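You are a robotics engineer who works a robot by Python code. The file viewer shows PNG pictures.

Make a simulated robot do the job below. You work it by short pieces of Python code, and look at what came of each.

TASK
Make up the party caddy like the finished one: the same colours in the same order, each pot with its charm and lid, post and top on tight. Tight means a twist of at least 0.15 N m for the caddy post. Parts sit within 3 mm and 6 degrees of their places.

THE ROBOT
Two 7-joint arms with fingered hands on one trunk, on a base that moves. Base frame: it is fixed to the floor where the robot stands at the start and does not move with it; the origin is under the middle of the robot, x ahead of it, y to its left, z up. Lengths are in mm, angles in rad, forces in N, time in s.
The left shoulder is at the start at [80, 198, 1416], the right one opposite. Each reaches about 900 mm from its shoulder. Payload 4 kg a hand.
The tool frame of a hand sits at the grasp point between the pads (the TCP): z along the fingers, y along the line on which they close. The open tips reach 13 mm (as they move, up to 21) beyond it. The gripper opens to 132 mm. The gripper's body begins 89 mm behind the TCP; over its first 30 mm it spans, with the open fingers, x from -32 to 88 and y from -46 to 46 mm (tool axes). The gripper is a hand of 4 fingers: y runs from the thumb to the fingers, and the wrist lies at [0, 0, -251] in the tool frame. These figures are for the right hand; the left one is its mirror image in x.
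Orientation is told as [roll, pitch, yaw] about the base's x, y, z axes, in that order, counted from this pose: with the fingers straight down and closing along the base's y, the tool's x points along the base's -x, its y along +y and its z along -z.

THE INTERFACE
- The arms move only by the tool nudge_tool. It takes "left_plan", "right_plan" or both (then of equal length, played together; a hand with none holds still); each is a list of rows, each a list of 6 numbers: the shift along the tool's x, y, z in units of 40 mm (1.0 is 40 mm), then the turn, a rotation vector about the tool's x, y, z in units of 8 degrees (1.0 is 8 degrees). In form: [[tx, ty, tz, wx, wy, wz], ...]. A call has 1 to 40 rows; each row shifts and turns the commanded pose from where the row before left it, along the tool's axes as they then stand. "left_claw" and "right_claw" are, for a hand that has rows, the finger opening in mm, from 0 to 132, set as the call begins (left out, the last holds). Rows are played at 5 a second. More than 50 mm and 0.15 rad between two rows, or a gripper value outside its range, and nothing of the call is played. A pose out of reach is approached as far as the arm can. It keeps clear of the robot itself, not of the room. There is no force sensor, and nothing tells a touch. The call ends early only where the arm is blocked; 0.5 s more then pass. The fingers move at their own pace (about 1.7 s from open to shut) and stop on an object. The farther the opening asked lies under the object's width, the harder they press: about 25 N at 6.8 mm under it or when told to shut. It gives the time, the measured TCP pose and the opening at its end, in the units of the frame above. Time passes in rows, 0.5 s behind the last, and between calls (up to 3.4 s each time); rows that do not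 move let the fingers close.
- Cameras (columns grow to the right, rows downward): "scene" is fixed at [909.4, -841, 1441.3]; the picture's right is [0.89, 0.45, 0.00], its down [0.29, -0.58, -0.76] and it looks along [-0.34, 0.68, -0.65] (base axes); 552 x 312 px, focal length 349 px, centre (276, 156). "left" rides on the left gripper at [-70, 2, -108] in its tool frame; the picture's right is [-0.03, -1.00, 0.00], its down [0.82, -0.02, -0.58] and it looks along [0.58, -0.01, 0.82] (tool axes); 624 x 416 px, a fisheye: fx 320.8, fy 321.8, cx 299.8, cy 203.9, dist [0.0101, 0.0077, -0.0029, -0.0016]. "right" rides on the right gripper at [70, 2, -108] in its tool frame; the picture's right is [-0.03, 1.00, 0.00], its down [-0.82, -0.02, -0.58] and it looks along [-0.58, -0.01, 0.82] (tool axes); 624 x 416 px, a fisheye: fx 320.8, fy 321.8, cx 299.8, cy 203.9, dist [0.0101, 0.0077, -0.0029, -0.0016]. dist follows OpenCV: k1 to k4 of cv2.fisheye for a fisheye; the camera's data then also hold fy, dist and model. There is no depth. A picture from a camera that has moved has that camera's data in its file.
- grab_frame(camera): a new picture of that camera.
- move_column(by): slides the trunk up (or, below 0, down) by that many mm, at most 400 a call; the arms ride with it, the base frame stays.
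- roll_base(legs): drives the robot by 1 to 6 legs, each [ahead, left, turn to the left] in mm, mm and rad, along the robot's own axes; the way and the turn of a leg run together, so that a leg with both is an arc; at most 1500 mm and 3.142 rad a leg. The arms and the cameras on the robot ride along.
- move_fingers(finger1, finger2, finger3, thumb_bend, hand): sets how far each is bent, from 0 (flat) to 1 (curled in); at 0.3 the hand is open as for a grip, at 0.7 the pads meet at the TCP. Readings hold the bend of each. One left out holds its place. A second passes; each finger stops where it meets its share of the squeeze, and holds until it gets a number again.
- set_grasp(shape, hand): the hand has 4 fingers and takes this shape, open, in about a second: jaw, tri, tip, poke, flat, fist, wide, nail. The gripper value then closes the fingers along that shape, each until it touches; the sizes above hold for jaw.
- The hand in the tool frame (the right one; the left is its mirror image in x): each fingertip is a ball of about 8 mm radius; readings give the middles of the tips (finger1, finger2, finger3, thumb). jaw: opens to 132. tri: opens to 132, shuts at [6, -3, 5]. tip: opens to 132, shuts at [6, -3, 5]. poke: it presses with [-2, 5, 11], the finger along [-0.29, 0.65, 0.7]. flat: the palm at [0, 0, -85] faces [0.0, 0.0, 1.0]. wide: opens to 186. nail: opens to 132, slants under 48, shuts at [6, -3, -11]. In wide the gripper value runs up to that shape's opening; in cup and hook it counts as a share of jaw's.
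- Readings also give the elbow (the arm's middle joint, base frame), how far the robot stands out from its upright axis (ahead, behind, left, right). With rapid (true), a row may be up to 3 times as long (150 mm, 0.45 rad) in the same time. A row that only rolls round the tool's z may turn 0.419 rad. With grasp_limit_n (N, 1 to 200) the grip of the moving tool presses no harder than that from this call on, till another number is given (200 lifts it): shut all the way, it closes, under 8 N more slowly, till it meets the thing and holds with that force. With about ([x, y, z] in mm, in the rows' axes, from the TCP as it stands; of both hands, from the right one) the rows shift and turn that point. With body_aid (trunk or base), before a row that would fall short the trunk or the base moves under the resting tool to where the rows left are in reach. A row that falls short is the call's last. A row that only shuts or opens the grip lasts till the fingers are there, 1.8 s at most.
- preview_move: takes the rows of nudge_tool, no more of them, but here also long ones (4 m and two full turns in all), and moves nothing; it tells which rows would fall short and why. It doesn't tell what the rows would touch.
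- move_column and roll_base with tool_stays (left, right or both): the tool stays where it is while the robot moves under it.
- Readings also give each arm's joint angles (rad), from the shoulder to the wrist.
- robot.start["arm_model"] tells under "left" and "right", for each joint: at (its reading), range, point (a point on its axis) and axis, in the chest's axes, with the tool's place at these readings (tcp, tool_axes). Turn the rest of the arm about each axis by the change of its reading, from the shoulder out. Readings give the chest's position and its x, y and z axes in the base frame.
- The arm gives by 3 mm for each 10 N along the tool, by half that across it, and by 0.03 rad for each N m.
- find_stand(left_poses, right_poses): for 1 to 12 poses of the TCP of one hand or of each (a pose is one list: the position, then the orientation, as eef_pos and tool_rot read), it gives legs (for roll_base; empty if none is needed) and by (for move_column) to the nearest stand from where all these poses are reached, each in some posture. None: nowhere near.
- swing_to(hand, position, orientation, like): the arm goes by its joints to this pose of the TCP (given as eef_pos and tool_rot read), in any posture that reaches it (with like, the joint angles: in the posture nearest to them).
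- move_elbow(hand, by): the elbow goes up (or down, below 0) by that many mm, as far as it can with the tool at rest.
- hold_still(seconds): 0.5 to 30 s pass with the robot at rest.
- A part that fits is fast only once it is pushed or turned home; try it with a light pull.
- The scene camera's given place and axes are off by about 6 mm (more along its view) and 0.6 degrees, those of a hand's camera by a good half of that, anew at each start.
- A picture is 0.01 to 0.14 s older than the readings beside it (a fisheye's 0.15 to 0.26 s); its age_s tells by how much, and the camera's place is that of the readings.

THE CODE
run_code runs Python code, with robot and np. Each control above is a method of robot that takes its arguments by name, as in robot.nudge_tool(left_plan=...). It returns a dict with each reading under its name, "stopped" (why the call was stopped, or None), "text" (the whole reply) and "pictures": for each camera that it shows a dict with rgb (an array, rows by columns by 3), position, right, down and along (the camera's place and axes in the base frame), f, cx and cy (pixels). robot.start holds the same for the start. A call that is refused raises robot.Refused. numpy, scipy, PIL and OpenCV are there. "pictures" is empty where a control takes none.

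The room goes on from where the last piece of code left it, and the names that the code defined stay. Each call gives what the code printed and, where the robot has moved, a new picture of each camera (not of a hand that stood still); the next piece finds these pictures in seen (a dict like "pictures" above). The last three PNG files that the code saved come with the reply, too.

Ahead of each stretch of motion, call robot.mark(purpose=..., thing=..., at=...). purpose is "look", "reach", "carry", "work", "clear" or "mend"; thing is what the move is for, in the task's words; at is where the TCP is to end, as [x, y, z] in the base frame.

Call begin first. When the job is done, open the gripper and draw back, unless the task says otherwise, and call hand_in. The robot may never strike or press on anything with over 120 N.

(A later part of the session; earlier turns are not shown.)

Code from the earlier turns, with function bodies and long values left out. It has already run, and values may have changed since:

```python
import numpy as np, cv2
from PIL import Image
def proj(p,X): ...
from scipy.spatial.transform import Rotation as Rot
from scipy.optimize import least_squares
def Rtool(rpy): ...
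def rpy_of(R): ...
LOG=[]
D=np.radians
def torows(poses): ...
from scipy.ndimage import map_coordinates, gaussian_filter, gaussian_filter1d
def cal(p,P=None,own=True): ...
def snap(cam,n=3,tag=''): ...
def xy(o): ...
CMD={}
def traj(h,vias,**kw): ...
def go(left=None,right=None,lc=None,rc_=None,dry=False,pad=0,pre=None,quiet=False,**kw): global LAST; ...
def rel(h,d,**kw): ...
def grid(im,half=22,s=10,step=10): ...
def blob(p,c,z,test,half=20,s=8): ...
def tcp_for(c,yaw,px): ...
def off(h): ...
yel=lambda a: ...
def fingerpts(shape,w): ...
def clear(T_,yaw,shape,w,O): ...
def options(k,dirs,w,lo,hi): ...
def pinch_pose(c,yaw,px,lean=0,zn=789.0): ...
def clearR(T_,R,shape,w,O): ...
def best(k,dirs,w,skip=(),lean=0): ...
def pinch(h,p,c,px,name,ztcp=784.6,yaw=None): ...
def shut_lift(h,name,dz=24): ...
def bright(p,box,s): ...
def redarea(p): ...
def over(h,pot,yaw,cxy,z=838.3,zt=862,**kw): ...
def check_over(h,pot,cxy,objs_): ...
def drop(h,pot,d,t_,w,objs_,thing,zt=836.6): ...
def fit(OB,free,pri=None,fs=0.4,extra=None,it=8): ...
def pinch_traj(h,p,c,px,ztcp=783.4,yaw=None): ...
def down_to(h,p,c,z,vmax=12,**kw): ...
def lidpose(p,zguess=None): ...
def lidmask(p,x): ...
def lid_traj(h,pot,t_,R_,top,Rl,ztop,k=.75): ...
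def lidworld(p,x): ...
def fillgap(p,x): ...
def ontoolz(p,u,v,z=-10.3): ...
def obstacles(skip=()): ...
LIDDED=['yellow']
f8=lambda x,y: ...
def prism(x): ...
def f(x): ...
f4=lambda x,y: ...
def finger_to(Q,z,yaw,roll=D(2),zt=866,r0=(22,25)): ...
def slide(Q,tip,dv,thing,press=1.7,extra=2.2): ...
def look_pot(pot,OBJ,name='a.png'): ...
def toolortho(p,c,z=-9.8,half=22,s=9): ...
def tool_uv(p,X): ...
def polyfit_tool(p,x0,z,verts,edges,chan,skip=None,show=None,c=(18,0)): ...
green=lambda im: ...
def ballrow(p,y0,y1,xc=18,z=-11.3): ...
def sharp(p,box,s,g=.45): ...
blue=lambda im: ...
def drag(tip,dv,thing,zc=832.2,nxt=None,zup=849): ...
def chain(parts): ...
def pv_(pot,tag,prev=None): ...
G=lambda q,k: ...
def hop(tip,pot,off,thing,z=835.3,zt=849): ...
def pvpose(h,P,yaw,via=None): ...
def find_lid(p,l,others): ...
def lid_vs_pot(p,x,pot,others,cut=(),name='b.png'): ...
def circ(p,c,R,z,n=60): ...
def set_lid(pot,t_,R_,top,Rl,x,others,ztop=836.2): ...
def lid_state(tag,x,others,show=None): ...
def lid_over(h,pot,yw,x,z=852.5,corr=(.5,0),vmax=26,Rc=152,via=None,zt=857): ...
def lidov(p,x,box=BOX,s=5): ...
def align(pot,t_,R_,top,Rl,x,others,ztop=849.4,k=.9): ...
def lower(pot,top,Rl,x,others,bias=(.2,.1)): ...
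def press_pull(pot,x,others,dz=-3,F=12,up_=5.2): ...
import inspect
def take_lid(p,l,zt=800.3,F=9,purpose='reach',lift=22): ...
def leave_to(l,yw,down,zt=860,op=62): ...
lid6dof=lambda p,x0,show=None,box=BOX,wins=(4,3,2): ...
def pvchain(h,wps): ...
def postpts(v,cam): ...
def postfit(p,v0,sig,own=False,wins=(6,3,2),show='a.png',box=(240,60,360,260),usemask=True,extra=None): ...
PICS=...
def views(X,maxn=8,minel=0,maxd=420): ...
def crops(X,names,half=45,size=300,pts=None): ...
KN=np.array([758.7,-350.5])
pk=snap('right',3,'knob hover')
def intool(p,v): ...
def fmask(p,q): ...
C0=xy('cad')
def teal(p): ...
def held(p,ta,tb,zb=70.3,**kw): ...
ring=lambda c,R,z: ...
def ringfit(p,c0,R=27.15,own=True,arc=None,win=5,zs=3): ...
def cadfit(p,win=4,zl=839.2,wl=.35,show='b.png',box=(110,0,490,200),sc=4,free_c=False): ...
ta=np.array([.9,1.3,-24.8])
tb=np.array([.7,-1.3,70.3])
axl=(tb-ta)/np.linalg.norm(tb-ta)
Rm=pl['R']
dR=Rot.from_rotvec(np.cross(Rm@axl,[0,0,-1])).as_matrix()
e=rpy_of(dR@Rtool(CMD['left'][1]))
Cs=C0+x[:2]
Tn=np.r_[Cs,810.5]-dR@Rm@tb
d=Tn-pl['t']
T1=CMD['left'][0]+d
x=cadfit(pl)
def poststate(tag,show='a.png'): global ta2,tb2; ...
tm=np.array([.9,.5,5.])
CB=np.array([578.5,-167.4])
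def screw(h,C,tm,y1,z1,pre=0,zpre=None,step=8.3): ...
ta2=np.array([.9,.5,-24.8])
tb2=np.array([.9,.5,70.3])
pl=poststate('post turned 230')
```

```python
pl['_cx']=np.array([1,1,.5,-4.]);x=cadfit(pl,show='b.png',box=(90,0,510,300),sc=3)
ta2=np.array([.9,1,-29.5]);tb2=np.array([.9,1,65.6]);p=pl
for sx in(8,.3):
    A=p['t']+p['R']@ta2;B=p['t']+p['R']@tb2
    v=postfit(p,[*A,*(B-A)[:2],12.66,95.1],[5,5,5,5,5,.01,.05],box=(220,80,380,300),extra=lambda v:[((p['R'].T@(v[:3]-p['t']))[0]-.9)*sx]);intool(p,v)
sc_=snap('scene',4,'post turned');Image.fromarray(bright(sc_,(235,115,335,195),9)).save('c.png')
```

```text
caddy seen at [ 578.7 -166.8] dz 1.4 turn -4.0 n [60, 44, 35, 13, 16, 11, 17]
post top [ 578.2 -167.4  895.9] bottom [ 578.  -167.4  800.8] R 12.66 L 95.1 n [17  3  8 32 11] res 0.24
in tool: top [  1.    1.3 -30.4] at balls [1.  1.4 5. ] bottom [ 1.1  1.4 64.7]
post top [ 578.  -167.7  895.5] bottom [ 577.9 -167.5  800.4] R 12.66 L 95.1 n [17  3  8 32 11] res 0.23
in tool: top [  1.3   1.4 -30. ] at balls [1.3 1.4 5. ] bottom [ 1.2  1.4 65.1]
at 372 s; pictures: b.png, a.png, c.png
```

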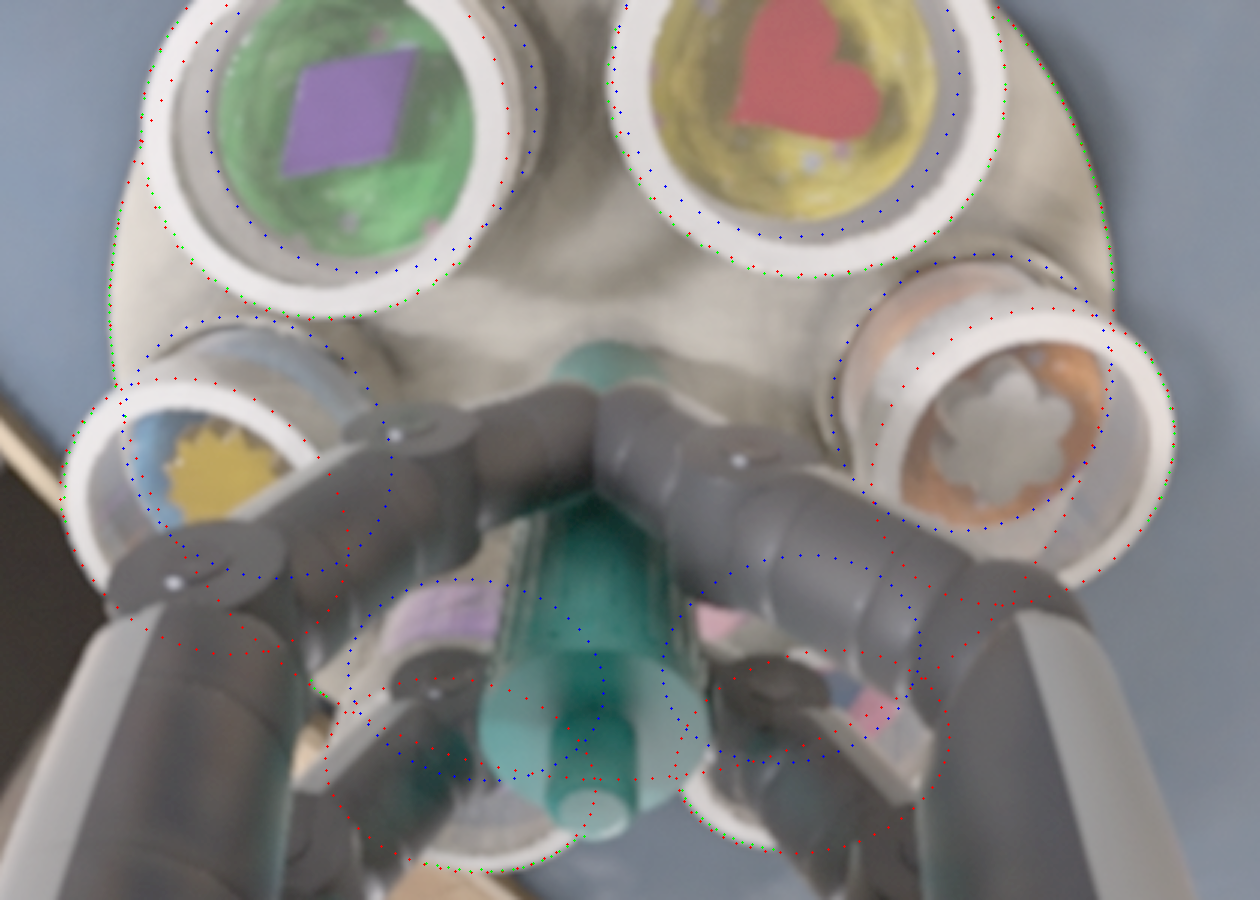

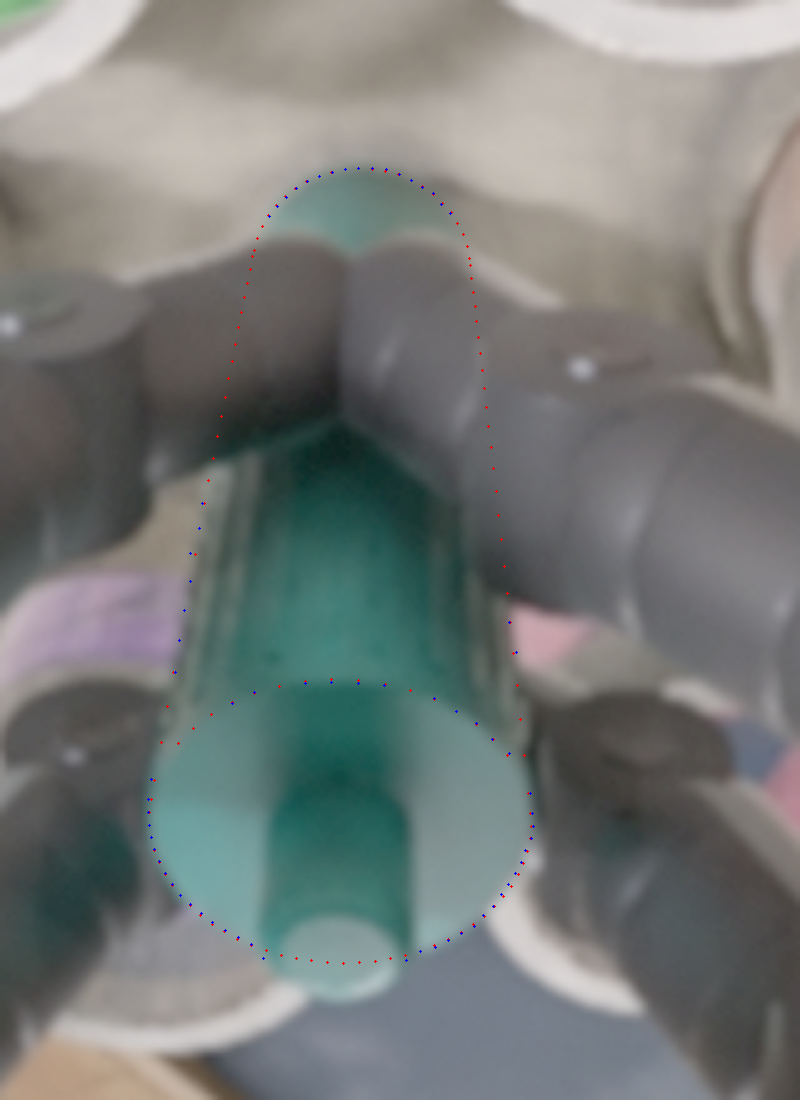

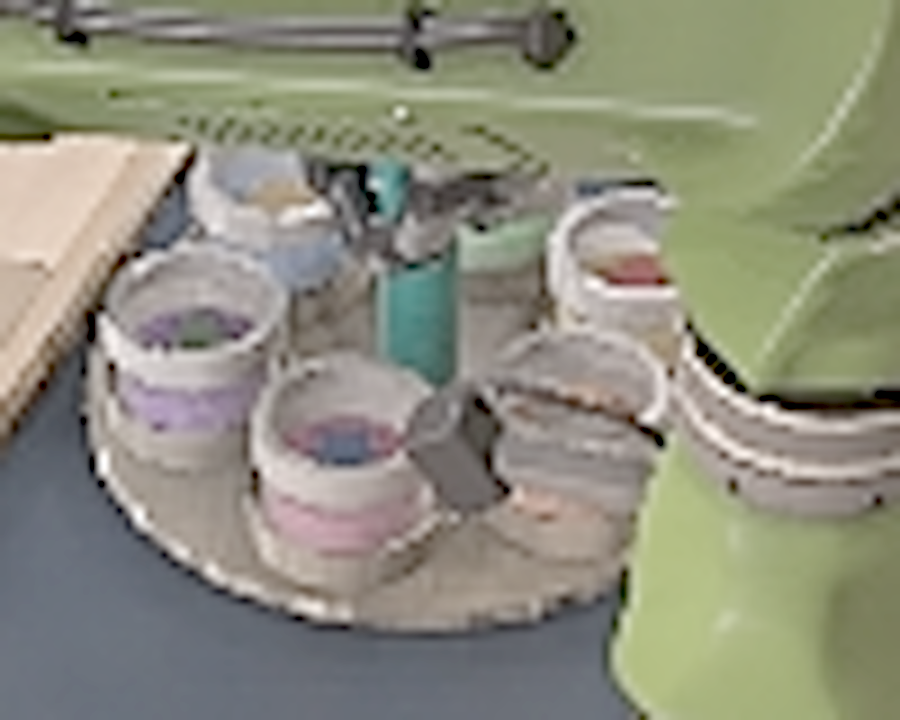

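```python
print([(q_['id'],q_['tag']) for q_ in LOG[-12:]])
def unwrap(p,ta,tb,R=12.4,s0=0,s1=26,sc=14):
    q=cal(p,own=False);ax=(tb-ta)/np.linalg.norm(tb-ta);e1=np.array([-1.,0,0]);e1-=ax*(e1@ax);e1/=np.linalg.norm(e1);e2=np.cross(ax,e1)
    an=np.radians(np.linspace(-75,75,450));ss=np.linspace(s1,s0,int((s1-s0)*sc));A,S=np.meshgrid(an,ss)
    X=ta+S[...,None]*ax+R*(np.cos(A)[...,None]*e1+np.sin(A)[...,None]*e2);uv=proj(q,p['t']+X.reshape(-1,3)@p['R'].T).reshape(*A.shape,2).astype(np.float32)
    im=cv2.remap(p['rgb'],uv[...,0],uv[...,1],cv2.INTER_CUBIC).astype(float).mean(2);hp=(im-cv2.GaussianBlur(im,(0,0),14))/(cv2.GaussianBlur(im,(0,0),14)+10)
    return np.clip(128+hp*700,0,255).astype(np.uint8)
G={q_['tag']:q_ for q_ in LOG[-14:]}
ims=[unwrap(G['post lifted'],np.array([1.2,1.1,-24.8]),np.array([.6,-1.1,70.3])),unwrap(G['post over stud'],np.array([.9,1.4,-24.8]),np.array([.9,-1.4,70.3])),unwrap(G['post on stud'],np.array([.9,2,-24.7]),np.array([1,-2.4,70.3])),unwrap(pl,np.array([1.1,1.35,-30.2]),np.array([1.1,1.4,64.9]))]
Image.fromarray(np.vstack([np.hstack(ims[:2]),np.hstack(ims[2:])])).save('a.png')
Image.fromarray(bright(pk,(250,90,360,195),8)).save('b.png')
```

```text
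[(199, 'purple pressed'), (200, 'purple pulled'), (201, 'post hover'), (202, 'around post'), (203, 'knob hover'), (204, 'post gripped'), (205, 'post lifted'), (206, 'post over stud'), (207, 'post aligned'), (208, 'post on stud'), (209, 'post turned 230'), (210, 'post turned')]
at 372 s; pictures: a.png, b.png
```

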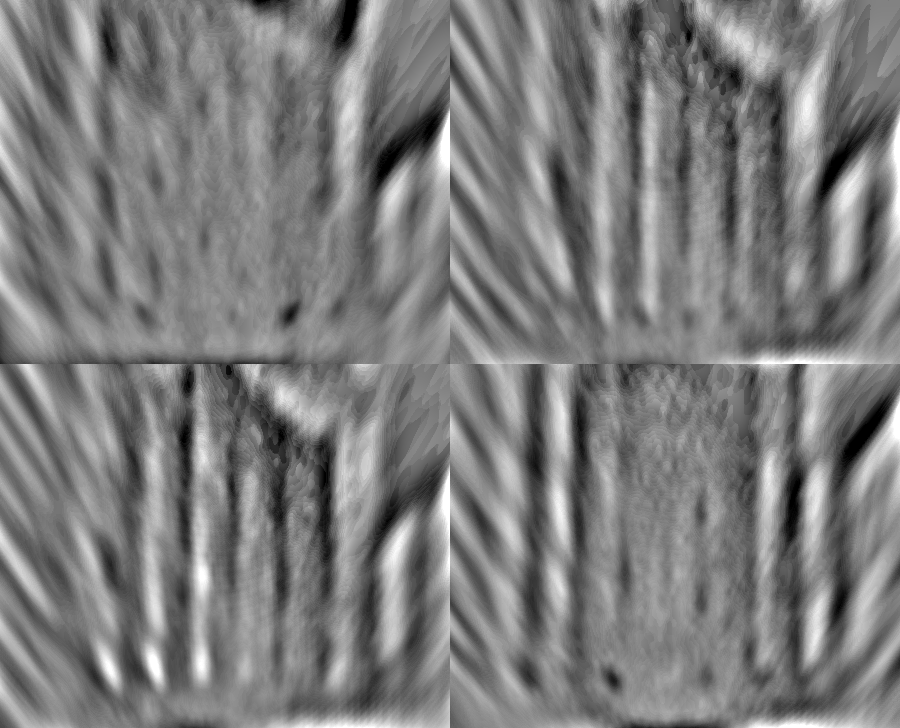

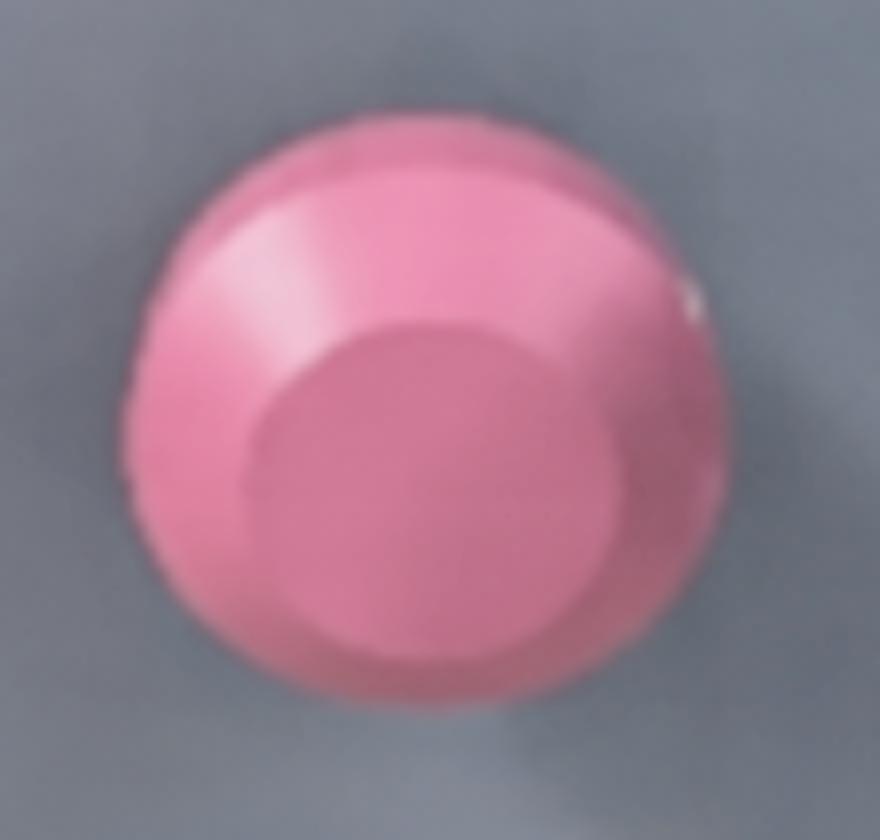

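```python
def pinkch(p):
    a=p['rgb'].astype(float);g=a[...,0]-a[...,1];return g/np.percentile(g,99.9)*80
def knobpts(v,cam):
    # v: x,y,zbase, Rb,Re,Rt,he,ht ; outline of a double cone seen from cam + inner edges
    a=np.linspace(0,2*np.pi,90,endpoint=False)
    return [np.c_[v[0]+R*np.cos(a),v[1]+R*np.sin(a),np.full(90,v[2]+h)] for R,h in((v[3],0),(v[4],v[6]),(v[5],v[7]))]
def knobobs(p,v,own,win,mask=None):
    q=cal(p,own=own);g=pinkch(p);gr=p['rgb'].astype(float).mean(2);C=knobpts(v,0);U=[proj(q,c) for c in C];A=np.vstack(U);hull=cv2.convexHull(A.astype(np.float32),returnPoints=False)[:,0];ob=[];s=np.arange(-win-3,win+3.01,.25)
    cam=q['position']
    for k,uv in enumerate(U):
        tg=np.roll(uv,-1,0)-np.roll(uv,1,0);tg/=np.linalg.norm(tg,axis=1)[:,None];N=np.c_[tg[:,1],-tg[:,0]];N*=np.sign(((uv-uv.mean(0))*N).sum(1))[:,None]
        face=((C[k]-C[k].mean(0))[:,:2]@(cam-C[k].mean(0))[:2])/np.linalg.norm((cam-C[k].mean(0))[:2])/np.linalg.norm((C[k]-C[k].mean(0))[0])
        for i in range(90):
            out=(k*90+i) in hull
            if not out and not(k>0 and face[i]>.55 or k==2 and face[i]<-.55): continue
            if not(4<uv[i,0]<uv.max()+1e9 and 4<uv[i,1]<p['rgb'].shape[0]-4) or(mask is not None and mask[int(uv[i,1]),int(uv[i,0])]): continue
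            pr=np.mean([map_coordinates(g if out else gr,[uv[i,1]+s*N[i,1]+j*tg[i,1],uv[i,0]+s*N[i,0]+j*tg[i,0]],order=1) for j in(-1,0,1)],0)
            e=gaussian_filter1d(pr,2.5,order=1)*4;e=-e if out else abs(e);seg=e[12:-12];j=np.argmax(seg)
            if j in(0,len(seg)-1) or seg[j]<(5 if out else 2): continue
            j+=12;ob.append((k,i,*(uv[i]+(s[j]+.125*(e[j-1]-e[j+1])/(e[j-1]-2*e[j]+e[j+1]))*N[i]),*N[i]))
    return q,np.array(ob)
def knobfit(ps,v0,sig,own=True,wins=(4,2.5,2),show='a.png',masks=None):
    v=np.array(v0,float);v0=v.copy();sig=np.array(sig,float)
    for w in wins:
        O=[knobobs(p,v,own,w,masks[i] if masks else None) for i,p in enumerate(ps)];O=[o for o in O if len(o[1])]
        def f(v):
            C=np.array(knobpts(v,0));return np.r_[np.concatenate([((proj(q,C[o[:,0].astype(int),o[:,1].astype(int)])-o[:,2:4])*o[:,4:]).sum(1) for q,o in O]),(v-v0)/sig*.6]
        r_=least_squares(f,v,loss='soft_l1',f_scale=.4);v=r_.x
    ims=[]
    for q,o in O:
        uv=proj(q,[v[0],v[1],v[2]+13])[0];s=380/(2*28/np.linalg.norm(v[:3]-q['position'])*330);M=np.array([[s,0,190-s*uv[0]],[0,s,190-s*uv[1]]]);im=(255*(cv2.warpAffine(q['rgb'],M,(380,380),flags=cv2.INTER_CUBIC)/255.)**.6).astype(np.uint8)
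        for u in proj(q,np.vstack(knobpts(v,0))[::2])*s+M[:,2]: cv2.circle(im,(int(round(u[0])),int(round(u[1]))),1,(255,255,0),-1)
        for u in o[:,2:4]*s+M[:,2]: cv2.circle(im,(int(round(u[0])),int(round(u[1]))),1,(0,0,255),-1)
        ims.append(im)
    while len(ims)>4 and len(ims)%4: ims.append(ims[0]*0)
    if show: Image.fromarray(np.vstack([np.hstack(ims[i:i+4]) for i in range(0,len(ims),4)])).save(show)
    print('knob',np.round(v,1),'n',[len(o) for q,o in O],'res %.2f'%np.median(abs(r_.fun)));return v
V=views([*KN,800],maxd=230);print([(a,b,c) for a,b,c,d in V])
Image.fromarray(crops([*KN,800],[a for a,b,c,d in V][:16],half=28,size=380)).save('b.png')
vk=knobfit([pk],[*KN,787.4,12.5,17,10,17,24],[3,3,.01,3,2,2,5,5],own=False)
```

```text
[('r4', 193, 41), ('r5', 191, 41), ('r9', 178, 43), ('r18', 198, 53), ('r19', 184, 65), ('r20', 131, 64), ('r21', 108, 57), ('r22', 108, 57), ('r23', 130, 63), ('r24', 130, 63), ('r35', 215, 39), ('r36', 201, 37), ('r37', 201, 38), ('r38', 195, 37), ('r39', 202, 39), ('r72', 203, 48), ('r83', 216, 44), ('r84', 225, 47), ('r85', 189, 44), ('r86', 176, 38), ('r87', 175, 38), ('r89', 188, 44), ('r90', 184, 46)]
knob [ 759.  -348.8  787.4   14.5   18.3   10.9   13.1   27.2] n [119] res 0.17
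at 372 s; pictures: b.png, a.png
```

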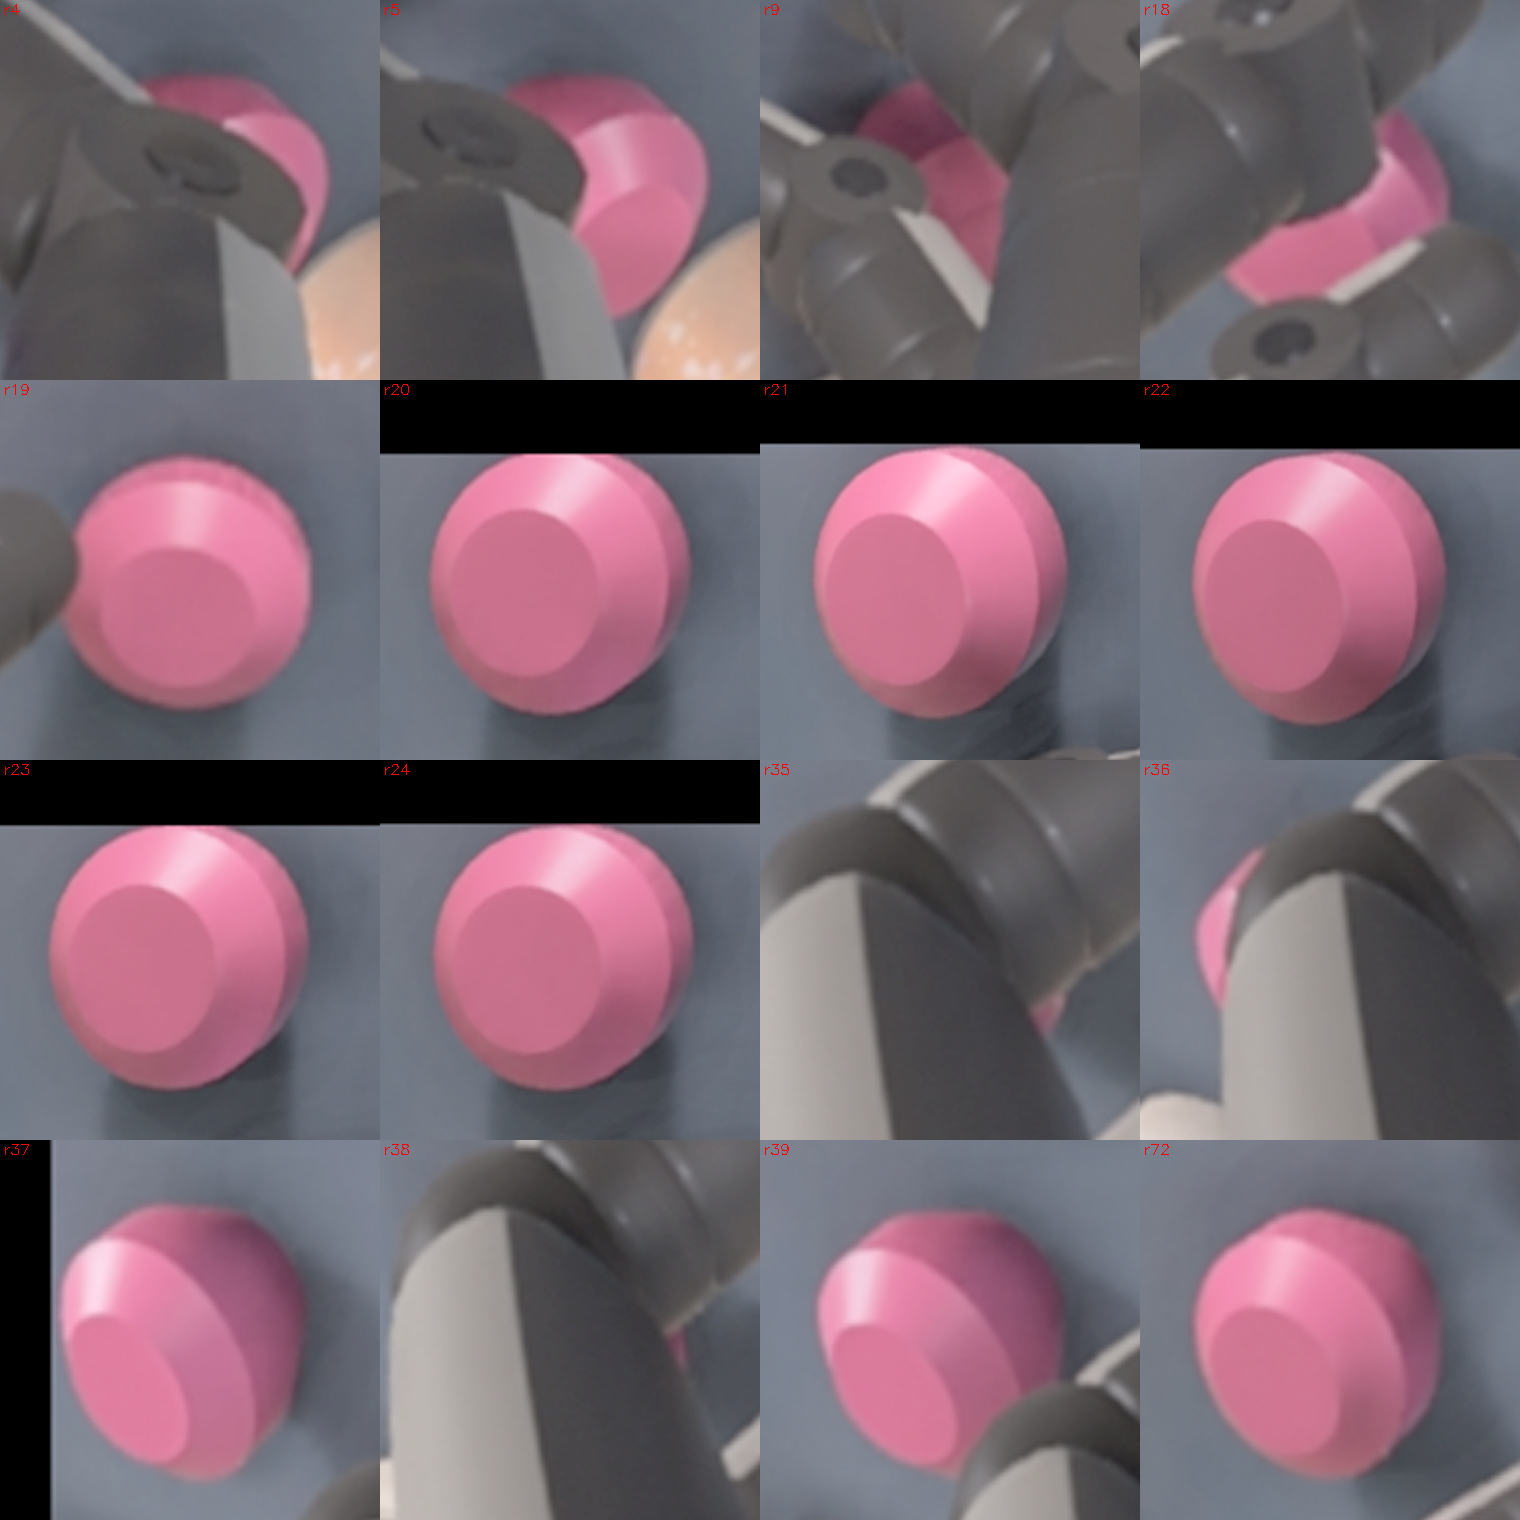

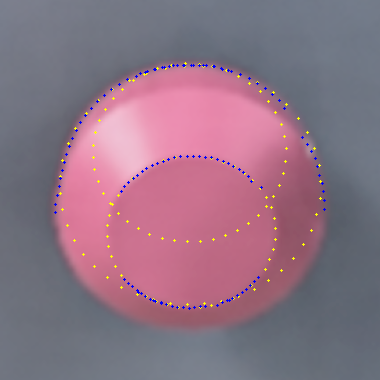

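```python
def knobpts(v,cam):
    a=np.linspace(0,2*np.pi,90,endpoint=False)
    return [np.c_[v[0]+R*np.cos(a),v[1]+R*np.sin(a),np.full(90,v[2]+h)] for R,h in((v[3],0),(v[4],v[6]),(v[5],v[7]),(v[8],v[9]))]
_s=inspect.getsource(knobobs).replace('k>0 and face','k in(1,2) and face');exec(_s)
vk=knobfit([pk]+[PICS[k] for k in('r19','r21','r22','r37','r72','r23')],[758.7,-350,787.4,13,17.5,10.7,20,27.5,16.5,6],[3,3,.01,3,2,2,5,5,3,5],wins=(5,3,2))
```

```text
knob [ 759.  -350.   787.4   11.2   17.9   10.9   21.7   27.7   18.1   12.8] n [134, 166, 135, 71, 139, 166, 146] res 0.39
at 372 s; pictures: a.png
```

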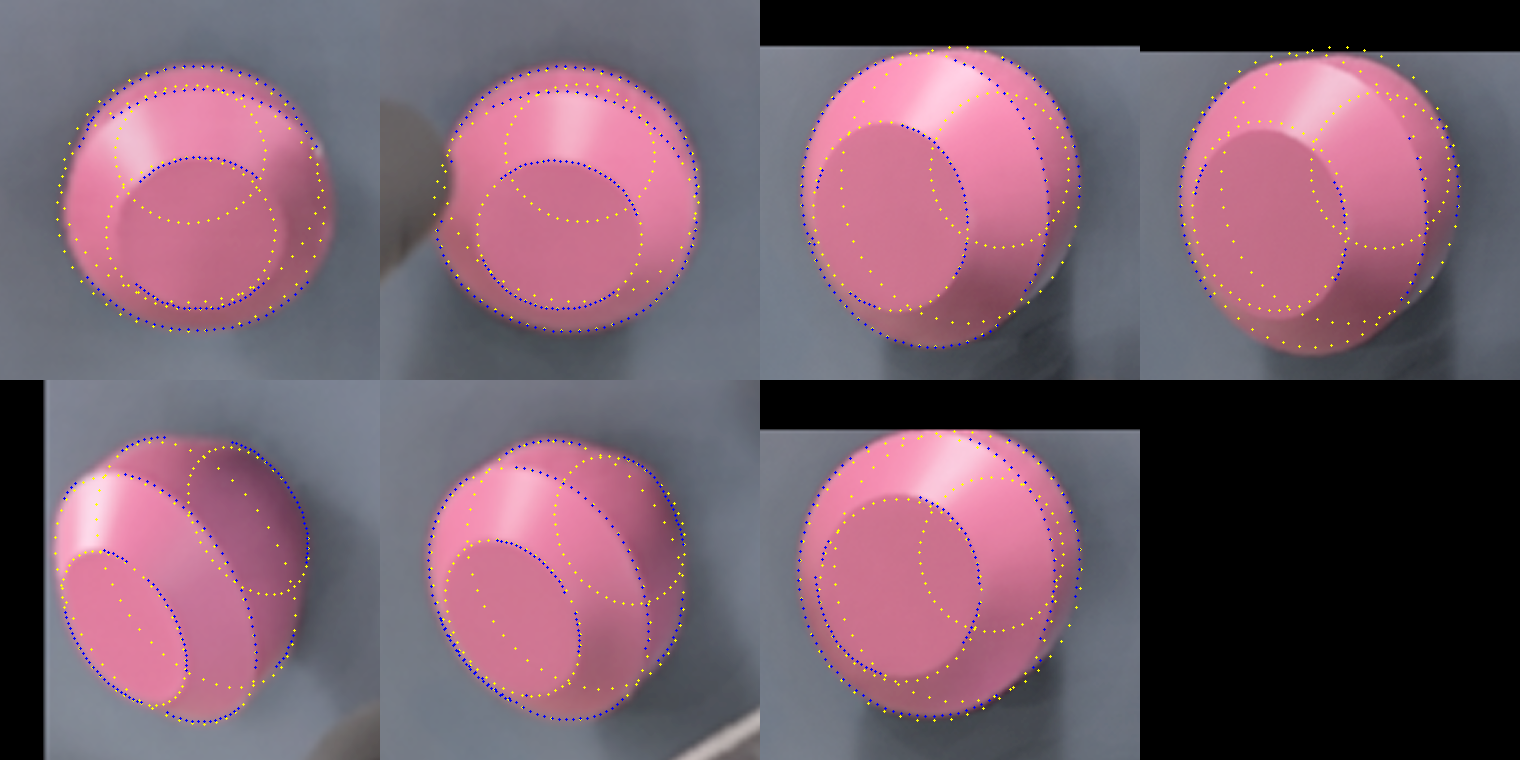

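```python
VK=vk.copy();print(VK)
allv=[]
for q_ in LOG:
    if q_['cam']=='scene': continue
    q=cal(q_);d=np.array([542.6,84.7,900])-q['position'];uv=proj(q,[542.6,84.7,900])[0]
    if d@q['along']>0 and 15<uv[0]<609 and 15<uv[1]<400:
        u,w=uv.astype(int);c=q_['rgb'][w-2:w+3,u-2:u+3].astype(float).mean((0,1))
        if c[0]-c[1]>40: allv.append((q_['id'],q_['cam'],round(np.linalg.norm(d)),round(np.degrees(np.arcsin(-d[2]/np.linalg.norm(d))))))
print(allv)
ps=[LOG[i] for i,c,d,e in allv][:8]
vm=knobfit(ps,[542.6,84.7,888,*VK[3:]],[.5,.5,5]+[.01]*7,wins=(6,4,2.5))
sc0_=[q_ for q_ in LOG if q_['cam']=='scene'];print(len(sc0_))
vs=knobfit([sc0_[-2]],[542.6,84.7,888,*VK[3:]],[.3,.3,5]+[.01]*7,wins=(2.5,2),show='b.png')
```

```text
[ 758.97376576 -350.00833891  787.3998682    11.24561185   17.90746887
   10.90743703   21.65765449   27.66844787   18.11682311   12.81533585]
[(1, 'right', 450, 26), (5, 'left', 259, 51), (7, 'left', 353, 47), (9, 'left', 269, 27), (175, 'right', 414, 6)]
knob [542.6  84.5 890.4  11.2  17.9  10.9  21.7  27.7  18.1  12.8] n [151, 163, 149, 136, 47] res 0.29
13
knob [542.4  84.6 882.1  11.2  17.9  10.9  21.7  27.7  18.1  12.8] n [40] res 0.60
at 372 s; pictures: a.png, b.png
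```

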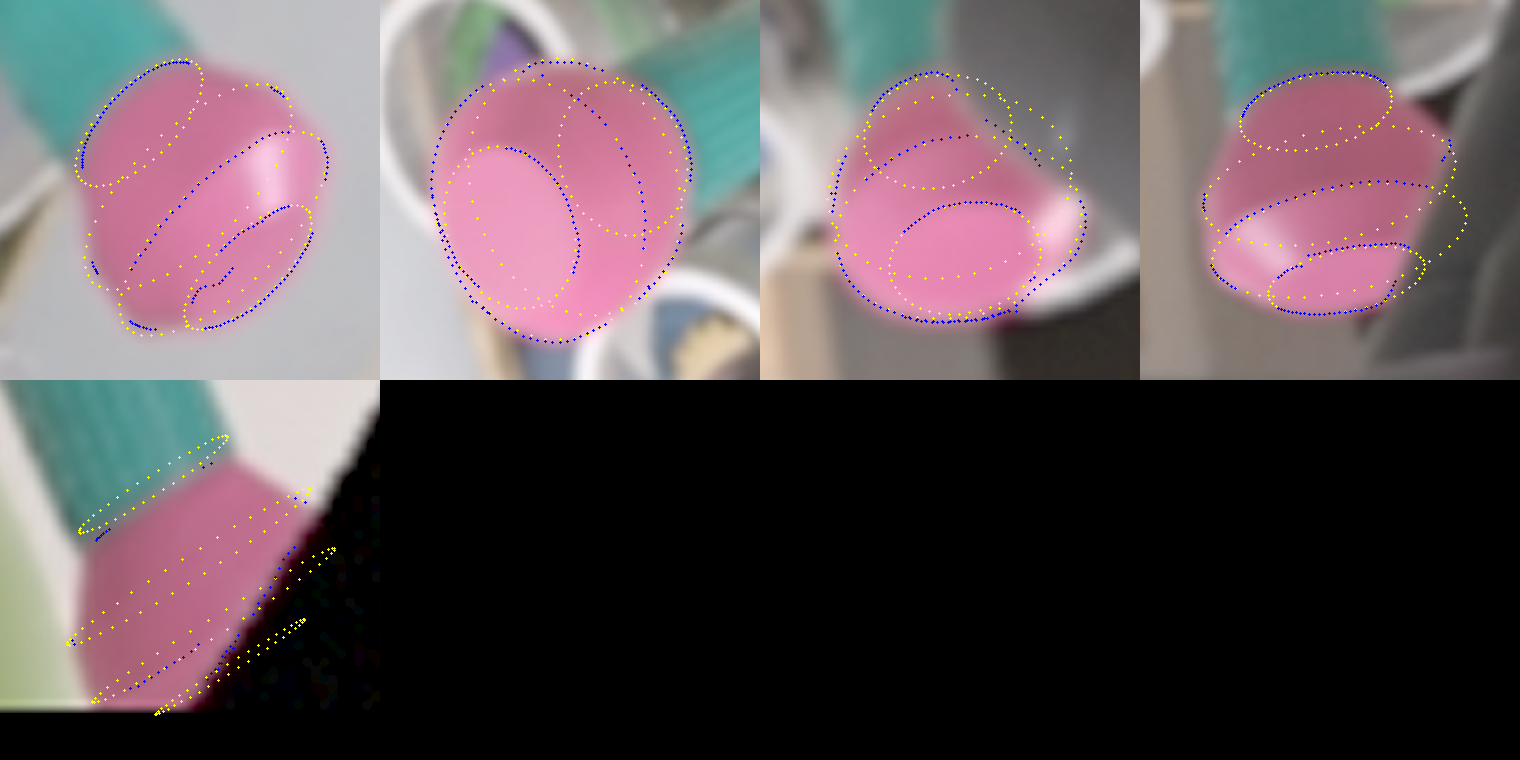

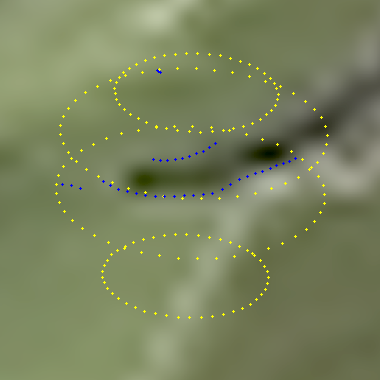

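```python
PHI=-4.;CB=np.array([578.3,-167.4])
def poststate(tag,show='a.png',h='left'):
    global ta2,tb2,PHI
    p=snap(h,4,tag);A=p['t']+p['R']@ta2;B=p['t']+p['R']@tb2;x0=ta2[0]
    v=postfit(p,[*A,*(B-A)[:2],12.66,95.1],[5,5,5,5,5,.01,.05],box=(220,80,380,300),show=show,extra=lambda v:[((p['R'].T@(v[:3]-p['t']))[0]-x0)*1]);ta2,tb2=intool(p,v)
    best=None
    for d in(0,-3,-6,-10,-15,-22,-30,-40,-52):
        p['_cx']=np.array([1,1,.5,PHI+d]);sc=cadscore(p,p['_cx'])
        if best is None or sc>best[0]: best=(sc,p['_cx'].copy())
    p['_cx']=best[1];x=cadfit(p,show='b.png',box=(90,0,510,300),sc=3);PHI=x[3];p['_cx']=x;p['_post']=(ta2,tb2)
    print('tcp',np.round(p['t'],1),'cmd',np.round(CMD[h][0],1),'foot above plate %.1f'%((p['t']+p['R']@tb2)[2]-796-x[2]),p['r'][h+'_fingertips']);return p
def cadscore(p,x):
    q=cal(p,own=False);g=cv2.GaussianBlur(p['rgb'].astype(float).mean(2),(0,0),1.5);C=xy('cad');c_,s_=np.cos(D(x[3])),np.sin(D(x[3]));a=np.linspace(0,6.283,40);m=fmask(p);t=0
    for n in LIDDED:
        c=C+x[:2]+np.array([[c_,-s_],[s_,c_]])@(xy('P_'+n)-C);S=[]
        for R in(25,29.5,20):
            uv=proj(q,np.c_[c[0]+R*np.cos(a),c[1]+R*np.sin(a),np.full(40,839+x[2])]);ok=(uv[:,0]>2)&(uv[:,0]<621)&(uv[:,1]>2)&(uv[:,1]<413);uv=np.clip(uv,0,[623,415]);S.append(map_coordinates(g,[uv[:,1],uv[:,0]],order=1))
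            if R==25: good=ok&(m[uv[:,1].astype(int),uv[:,0].astype(int)]==0)
        t+=(2*S[0]-S[1]-S[2])[good].sum()
    return t
ta2=np.array([1.1,1.35,-30.2]);tb2=np.array([1.1,1.4,64.9]);pl['_post']=(ta2,tb2);pl0=pl
robot.mark(purpose='work',thing='post',at=[578.,-168.,865.])
go(left=screw('left',CB,tm,D(6),865.0))
pl=poststate('post turned 282')
Image.fromarray(np.vstack([unwrap(q_,*q_['_post']) for q_ in(pl0,pl)])).save('c.png')
```

```text
7 rows; err {'left': [-0.3, -1.2, -0.9]}
left [578.9, -169.0, 864.1] [0.002, 0.006, 0.104] w 0.4 tips [[-18.4, 5.8, 5.7], [18.9, 3.9, 4.5], [18.4, -5.3, 3.7], [-18.9, -2.8, 3.9]] q [-0.614, -0.471, 1.623, 0.614, 2.36, 2.213, -1.759]
t 374.1 chest z 1276.2 stopped None
post top [ 576.7 -168.2  893.1] bottom [ 577.1 -167.8  798. ] R 12.66 L 95.1 n [18  5  8 31  9] res 0.20
in tool: top [  2.4   0.7 -29.3] at balls [2.  0.7 5. ] bottom [ 1.3  0.8 65.8]
caddy seen at [ 578.7 -167.9] dz 0.3 turn -4.9 n [58, 33, 15, 11, 41, 11, 18]
tcp [ 578.9 -168.6  863.8] cmd [ 579.2 -167.8  865. ] foot above plate 1.7 [[-18.4, 5.8, 5.7], [18.9, 3.9, 4.5], [18.4, -5.3, 3.7], [-18.9, -2.8, 3.9]]
at 374 s; pictures: scene, left, a.png, b.png, c.png
```

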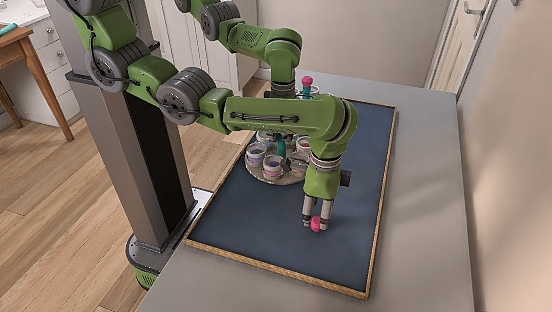

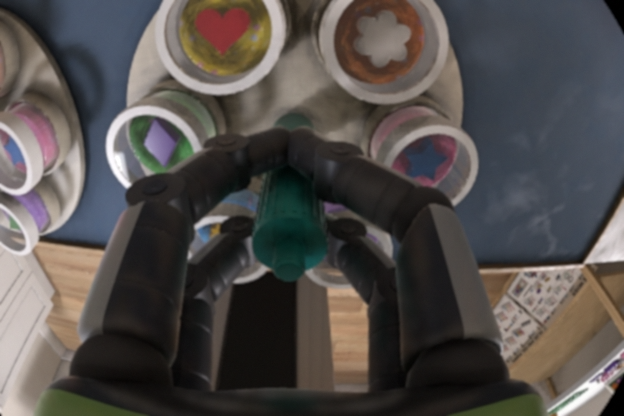

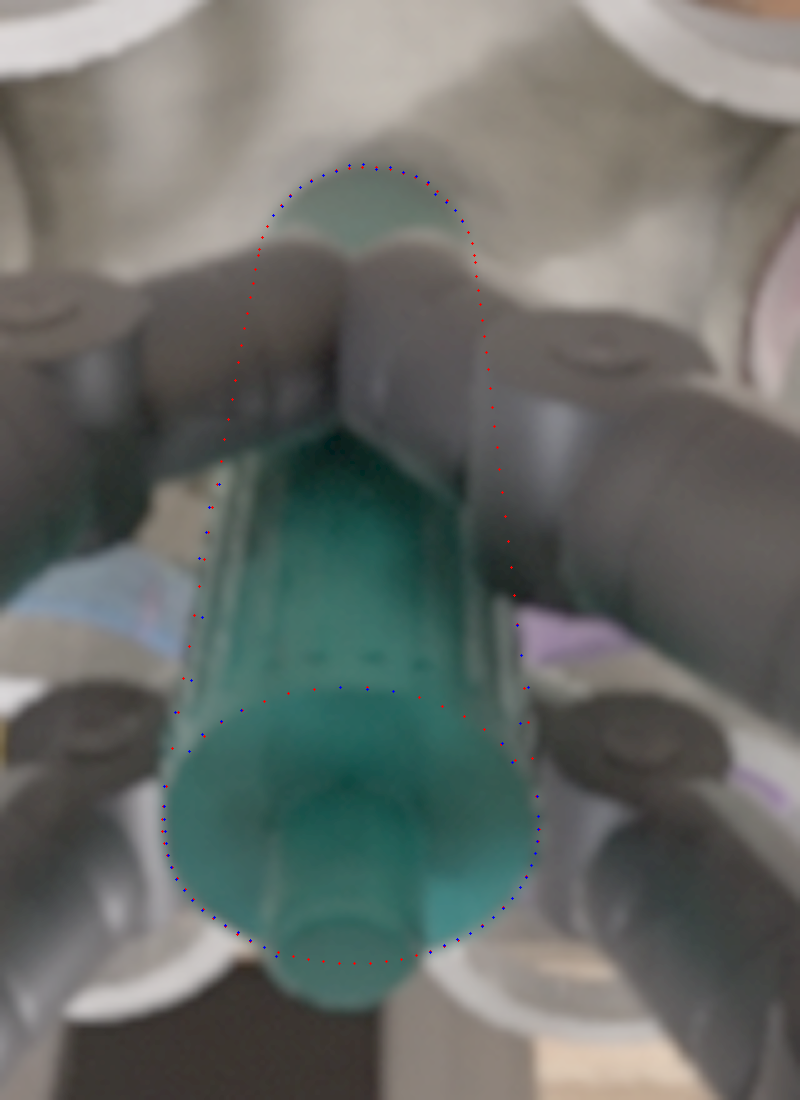

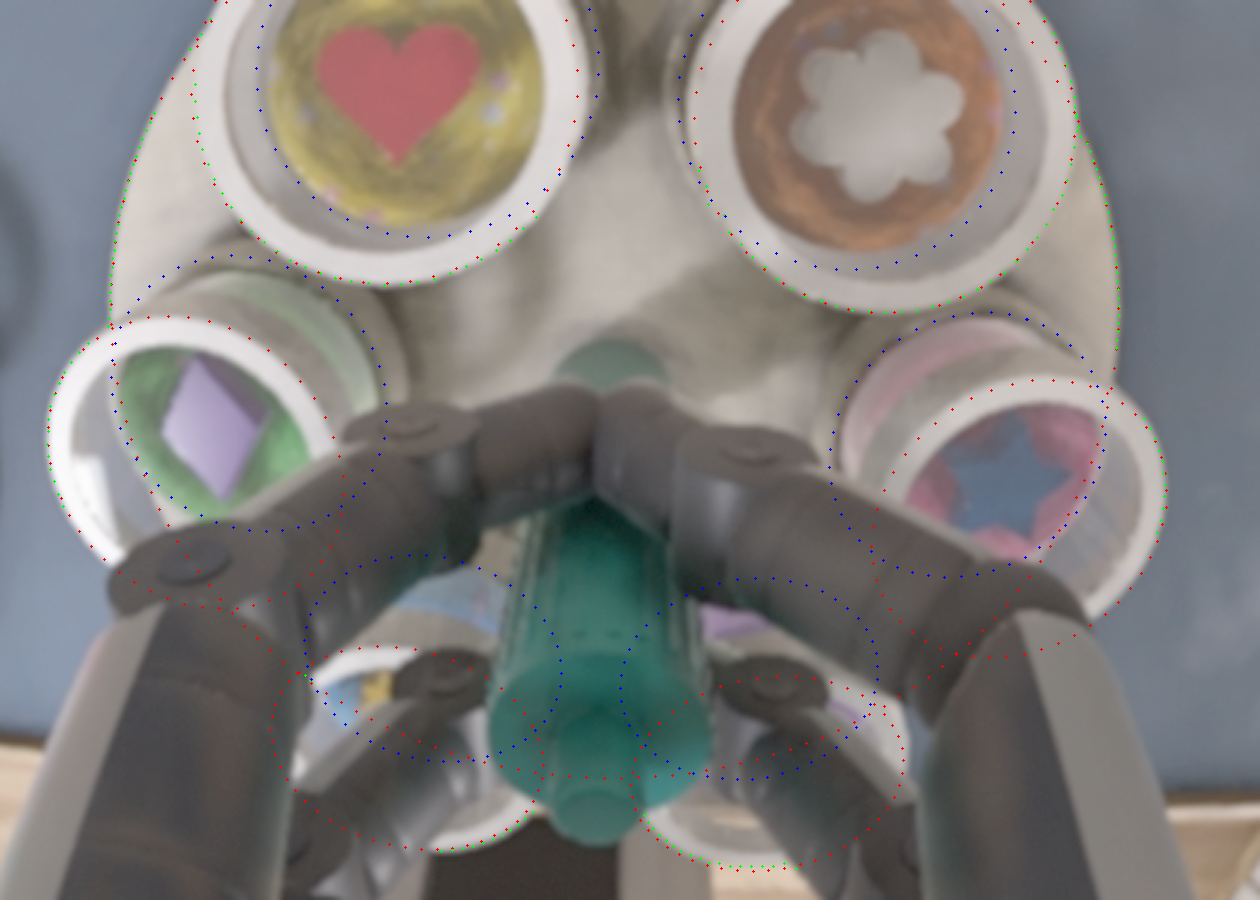

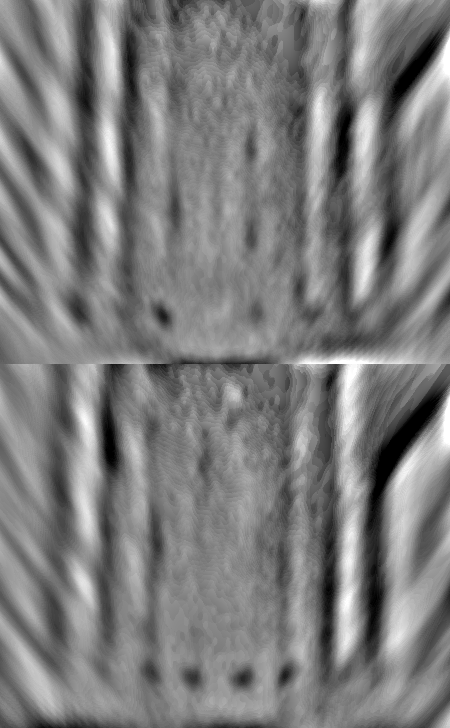

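```python
CB=np.array([578.5,-167.1]);AN=D(307.9+PHI);ur=np.array([np.cos(AN),np.sin(AN)]);YR=AN-D(270);print(np.degrees(AN),np.degrees(YR))
tp=np.array([-18,.3,5.])
def seq(h,wps):
    ps=[CMD[h]]
    for P,yw,n in wps:
        a=ps[-1];b=(np.array(P,float),np.array([0,0,yw]))
        ps+=[(a[0]+(b[0]-a[0])*u,a[1]+(b[1]-a[1])*u) for u in np.linspace(0,1,n+1)[1:]]
    return ps
def onaxis(yw,z=865.): return [*(CB-(Rtool([0,0,yw])@tp)[:2]),z]
for ys,ye in[(288,-45),(280,-20),(250,0)]:
    L=seq('left',[(CMD['left'][0],D(ys),10),(onaxis(D(ys)),D(ys),1)]+[(onaxis(D(y)),D(y),1) for y in np.linspace(ys,ye,26)[1:]])
    R_=seq('right',[([*(CB+ur*180),842],YR,5),([*(CB+ur*172),809],YR,3),([*(CB+ur*172),809],YR,28)])
    print(ys,ye,robot.preview_move(left_plan=torows(L),right_plan=torows(R_))['text'][:420].replace('\n',' '))
```

```text
303.0275136030978 33.02751360309779
288 -45 every row is in reach left fingertips at the last pose, as now bent (base frame): [[583.0, -164.0, 858.0], [556.0, -140.0, 859.0], [550.0, -146.0, 859.0], [577.0, -171.0, 859.0]] right fingertips at the last pose, as now bent (base frame): [[640.0, -294.0, 803.0], [670.0, -274.0, 803.0], [705.0, -327.0, 804.0], [675.0, -347.0, 804.0]]
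280 -20 every row is in reach left fingertips at the last pose, as now bent (base frame): [[581.0, -162.0, 858.0], [547.0, -152.0, 859.0], [544.0, -160.0, 859.0], [579.0, -171.0, 859.0]] right fingertips at the last pose, as now bent (base frame): [[640.0, -294.0, 803.0], [670.0, -274.0, 803.0], [705.0, -327.0, 804.0], [675.0, -347.0, 804.0]]
250 0 every row is in reach left fingertips at the last pose, as now bent (base frame): [[580.0, -162.0, 858.0], [544.0, -164.0, 859.0], [544.0, -173.0, 859.0], [581.0, -171.0, 859.0]] right fingertips at the last pose, as now bent (base frame): [[640.0, -294.0, 803.0], [670.0, -274.0, 803.0], [705.0, -327.0, 804.0], [675.0, -347.0, 804.0]]
at 374 s; pictures: scene
```

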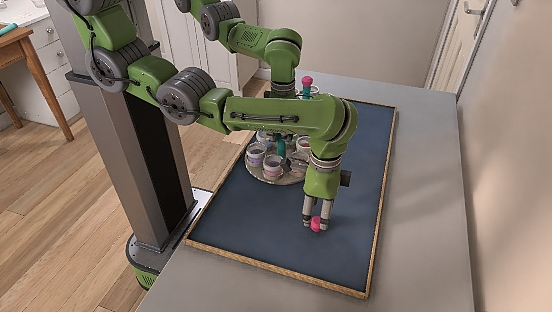

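```python
def frompath(ps):
    N=len(ps)-1
    def g(u):
        f=u*N;i=min(int(f+1e-9),N-1);w=f-i
        if abs(w)<1e-7: return ps[i]
        return (ps[i][0]*(1-w)+ps[i+1][0]*w,ps[i][1]*(1-w)+ps[i+1][1]*w)
    return (N,g)
P0,e0=CMD['left'];w=np.array([.5,.85]+[1]*9+[.85,.6]+[.3]);w=np.cumsum(w)/w.sum();print(np.diff(np.r_[0,w]).max()*(D(288)-e0[2]))
ps=[(P0,e0)]*3+[(P0,np.array([0,0,e0[2]+(D(288)-e0[2])*u])) for u in w]
P1=np.array(onaxis(D(288),864.5));ps+=[(P0+(P1-P0)*u,np.array([0,0,D(288)])) for u in(.3,.75,1)]
Q=CB+ur*181
robot.mark(purpose='reach',thing='post',at=[float(v_) for v_ in P1])
go(left=frompath(ps),right=traj('right',[[*Q,842],[*Q,822]],yaw=YR,rad=(10,10),rot=(0,-22),vmax=14,acc=5),lc=40,rc_=132)
pr=snap('right',3,'at plate edge');pl=snap('left',4,'pair across post')
Image.fromarray(bright(pl,(170,60,430,300),4)).save('a.png')
```

```text
0.40676268517553826
19 rows; err {'left': [0.3, -0.6, -0.8], 'right': [-1.1, 0.4, 0.9]}
left [573.0, -150.7, 863.7] [0.0, 0.004, -1.254] w 40.0 tips [[-18.1, 27.8, 4.7], [17.4, 27.9, 4.8], [18.0, -28.0, 5.9], [-19.1, -27.8, 4.6]] q [-0.581, -0.253, 0.976, 1.316, 1.913, 2.787, 2.691]
right [676.1, -318.5, 822.9] [0.002, 0.0, 0.583] w 131.9 tips [[18.4, 73.7, 5.2], [-18.0, 74.7, 5.0], [-17.5, -74.1, 5.1], [17.4, -75.1, 5.3]] q [-0.01, -0.353, 1.285, 0.855, 2.342, 2.238, 0.323]
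t 378.9 chest z 1275.1 stopped None
at 379 s; pictures: scene, right, left, a.png
```

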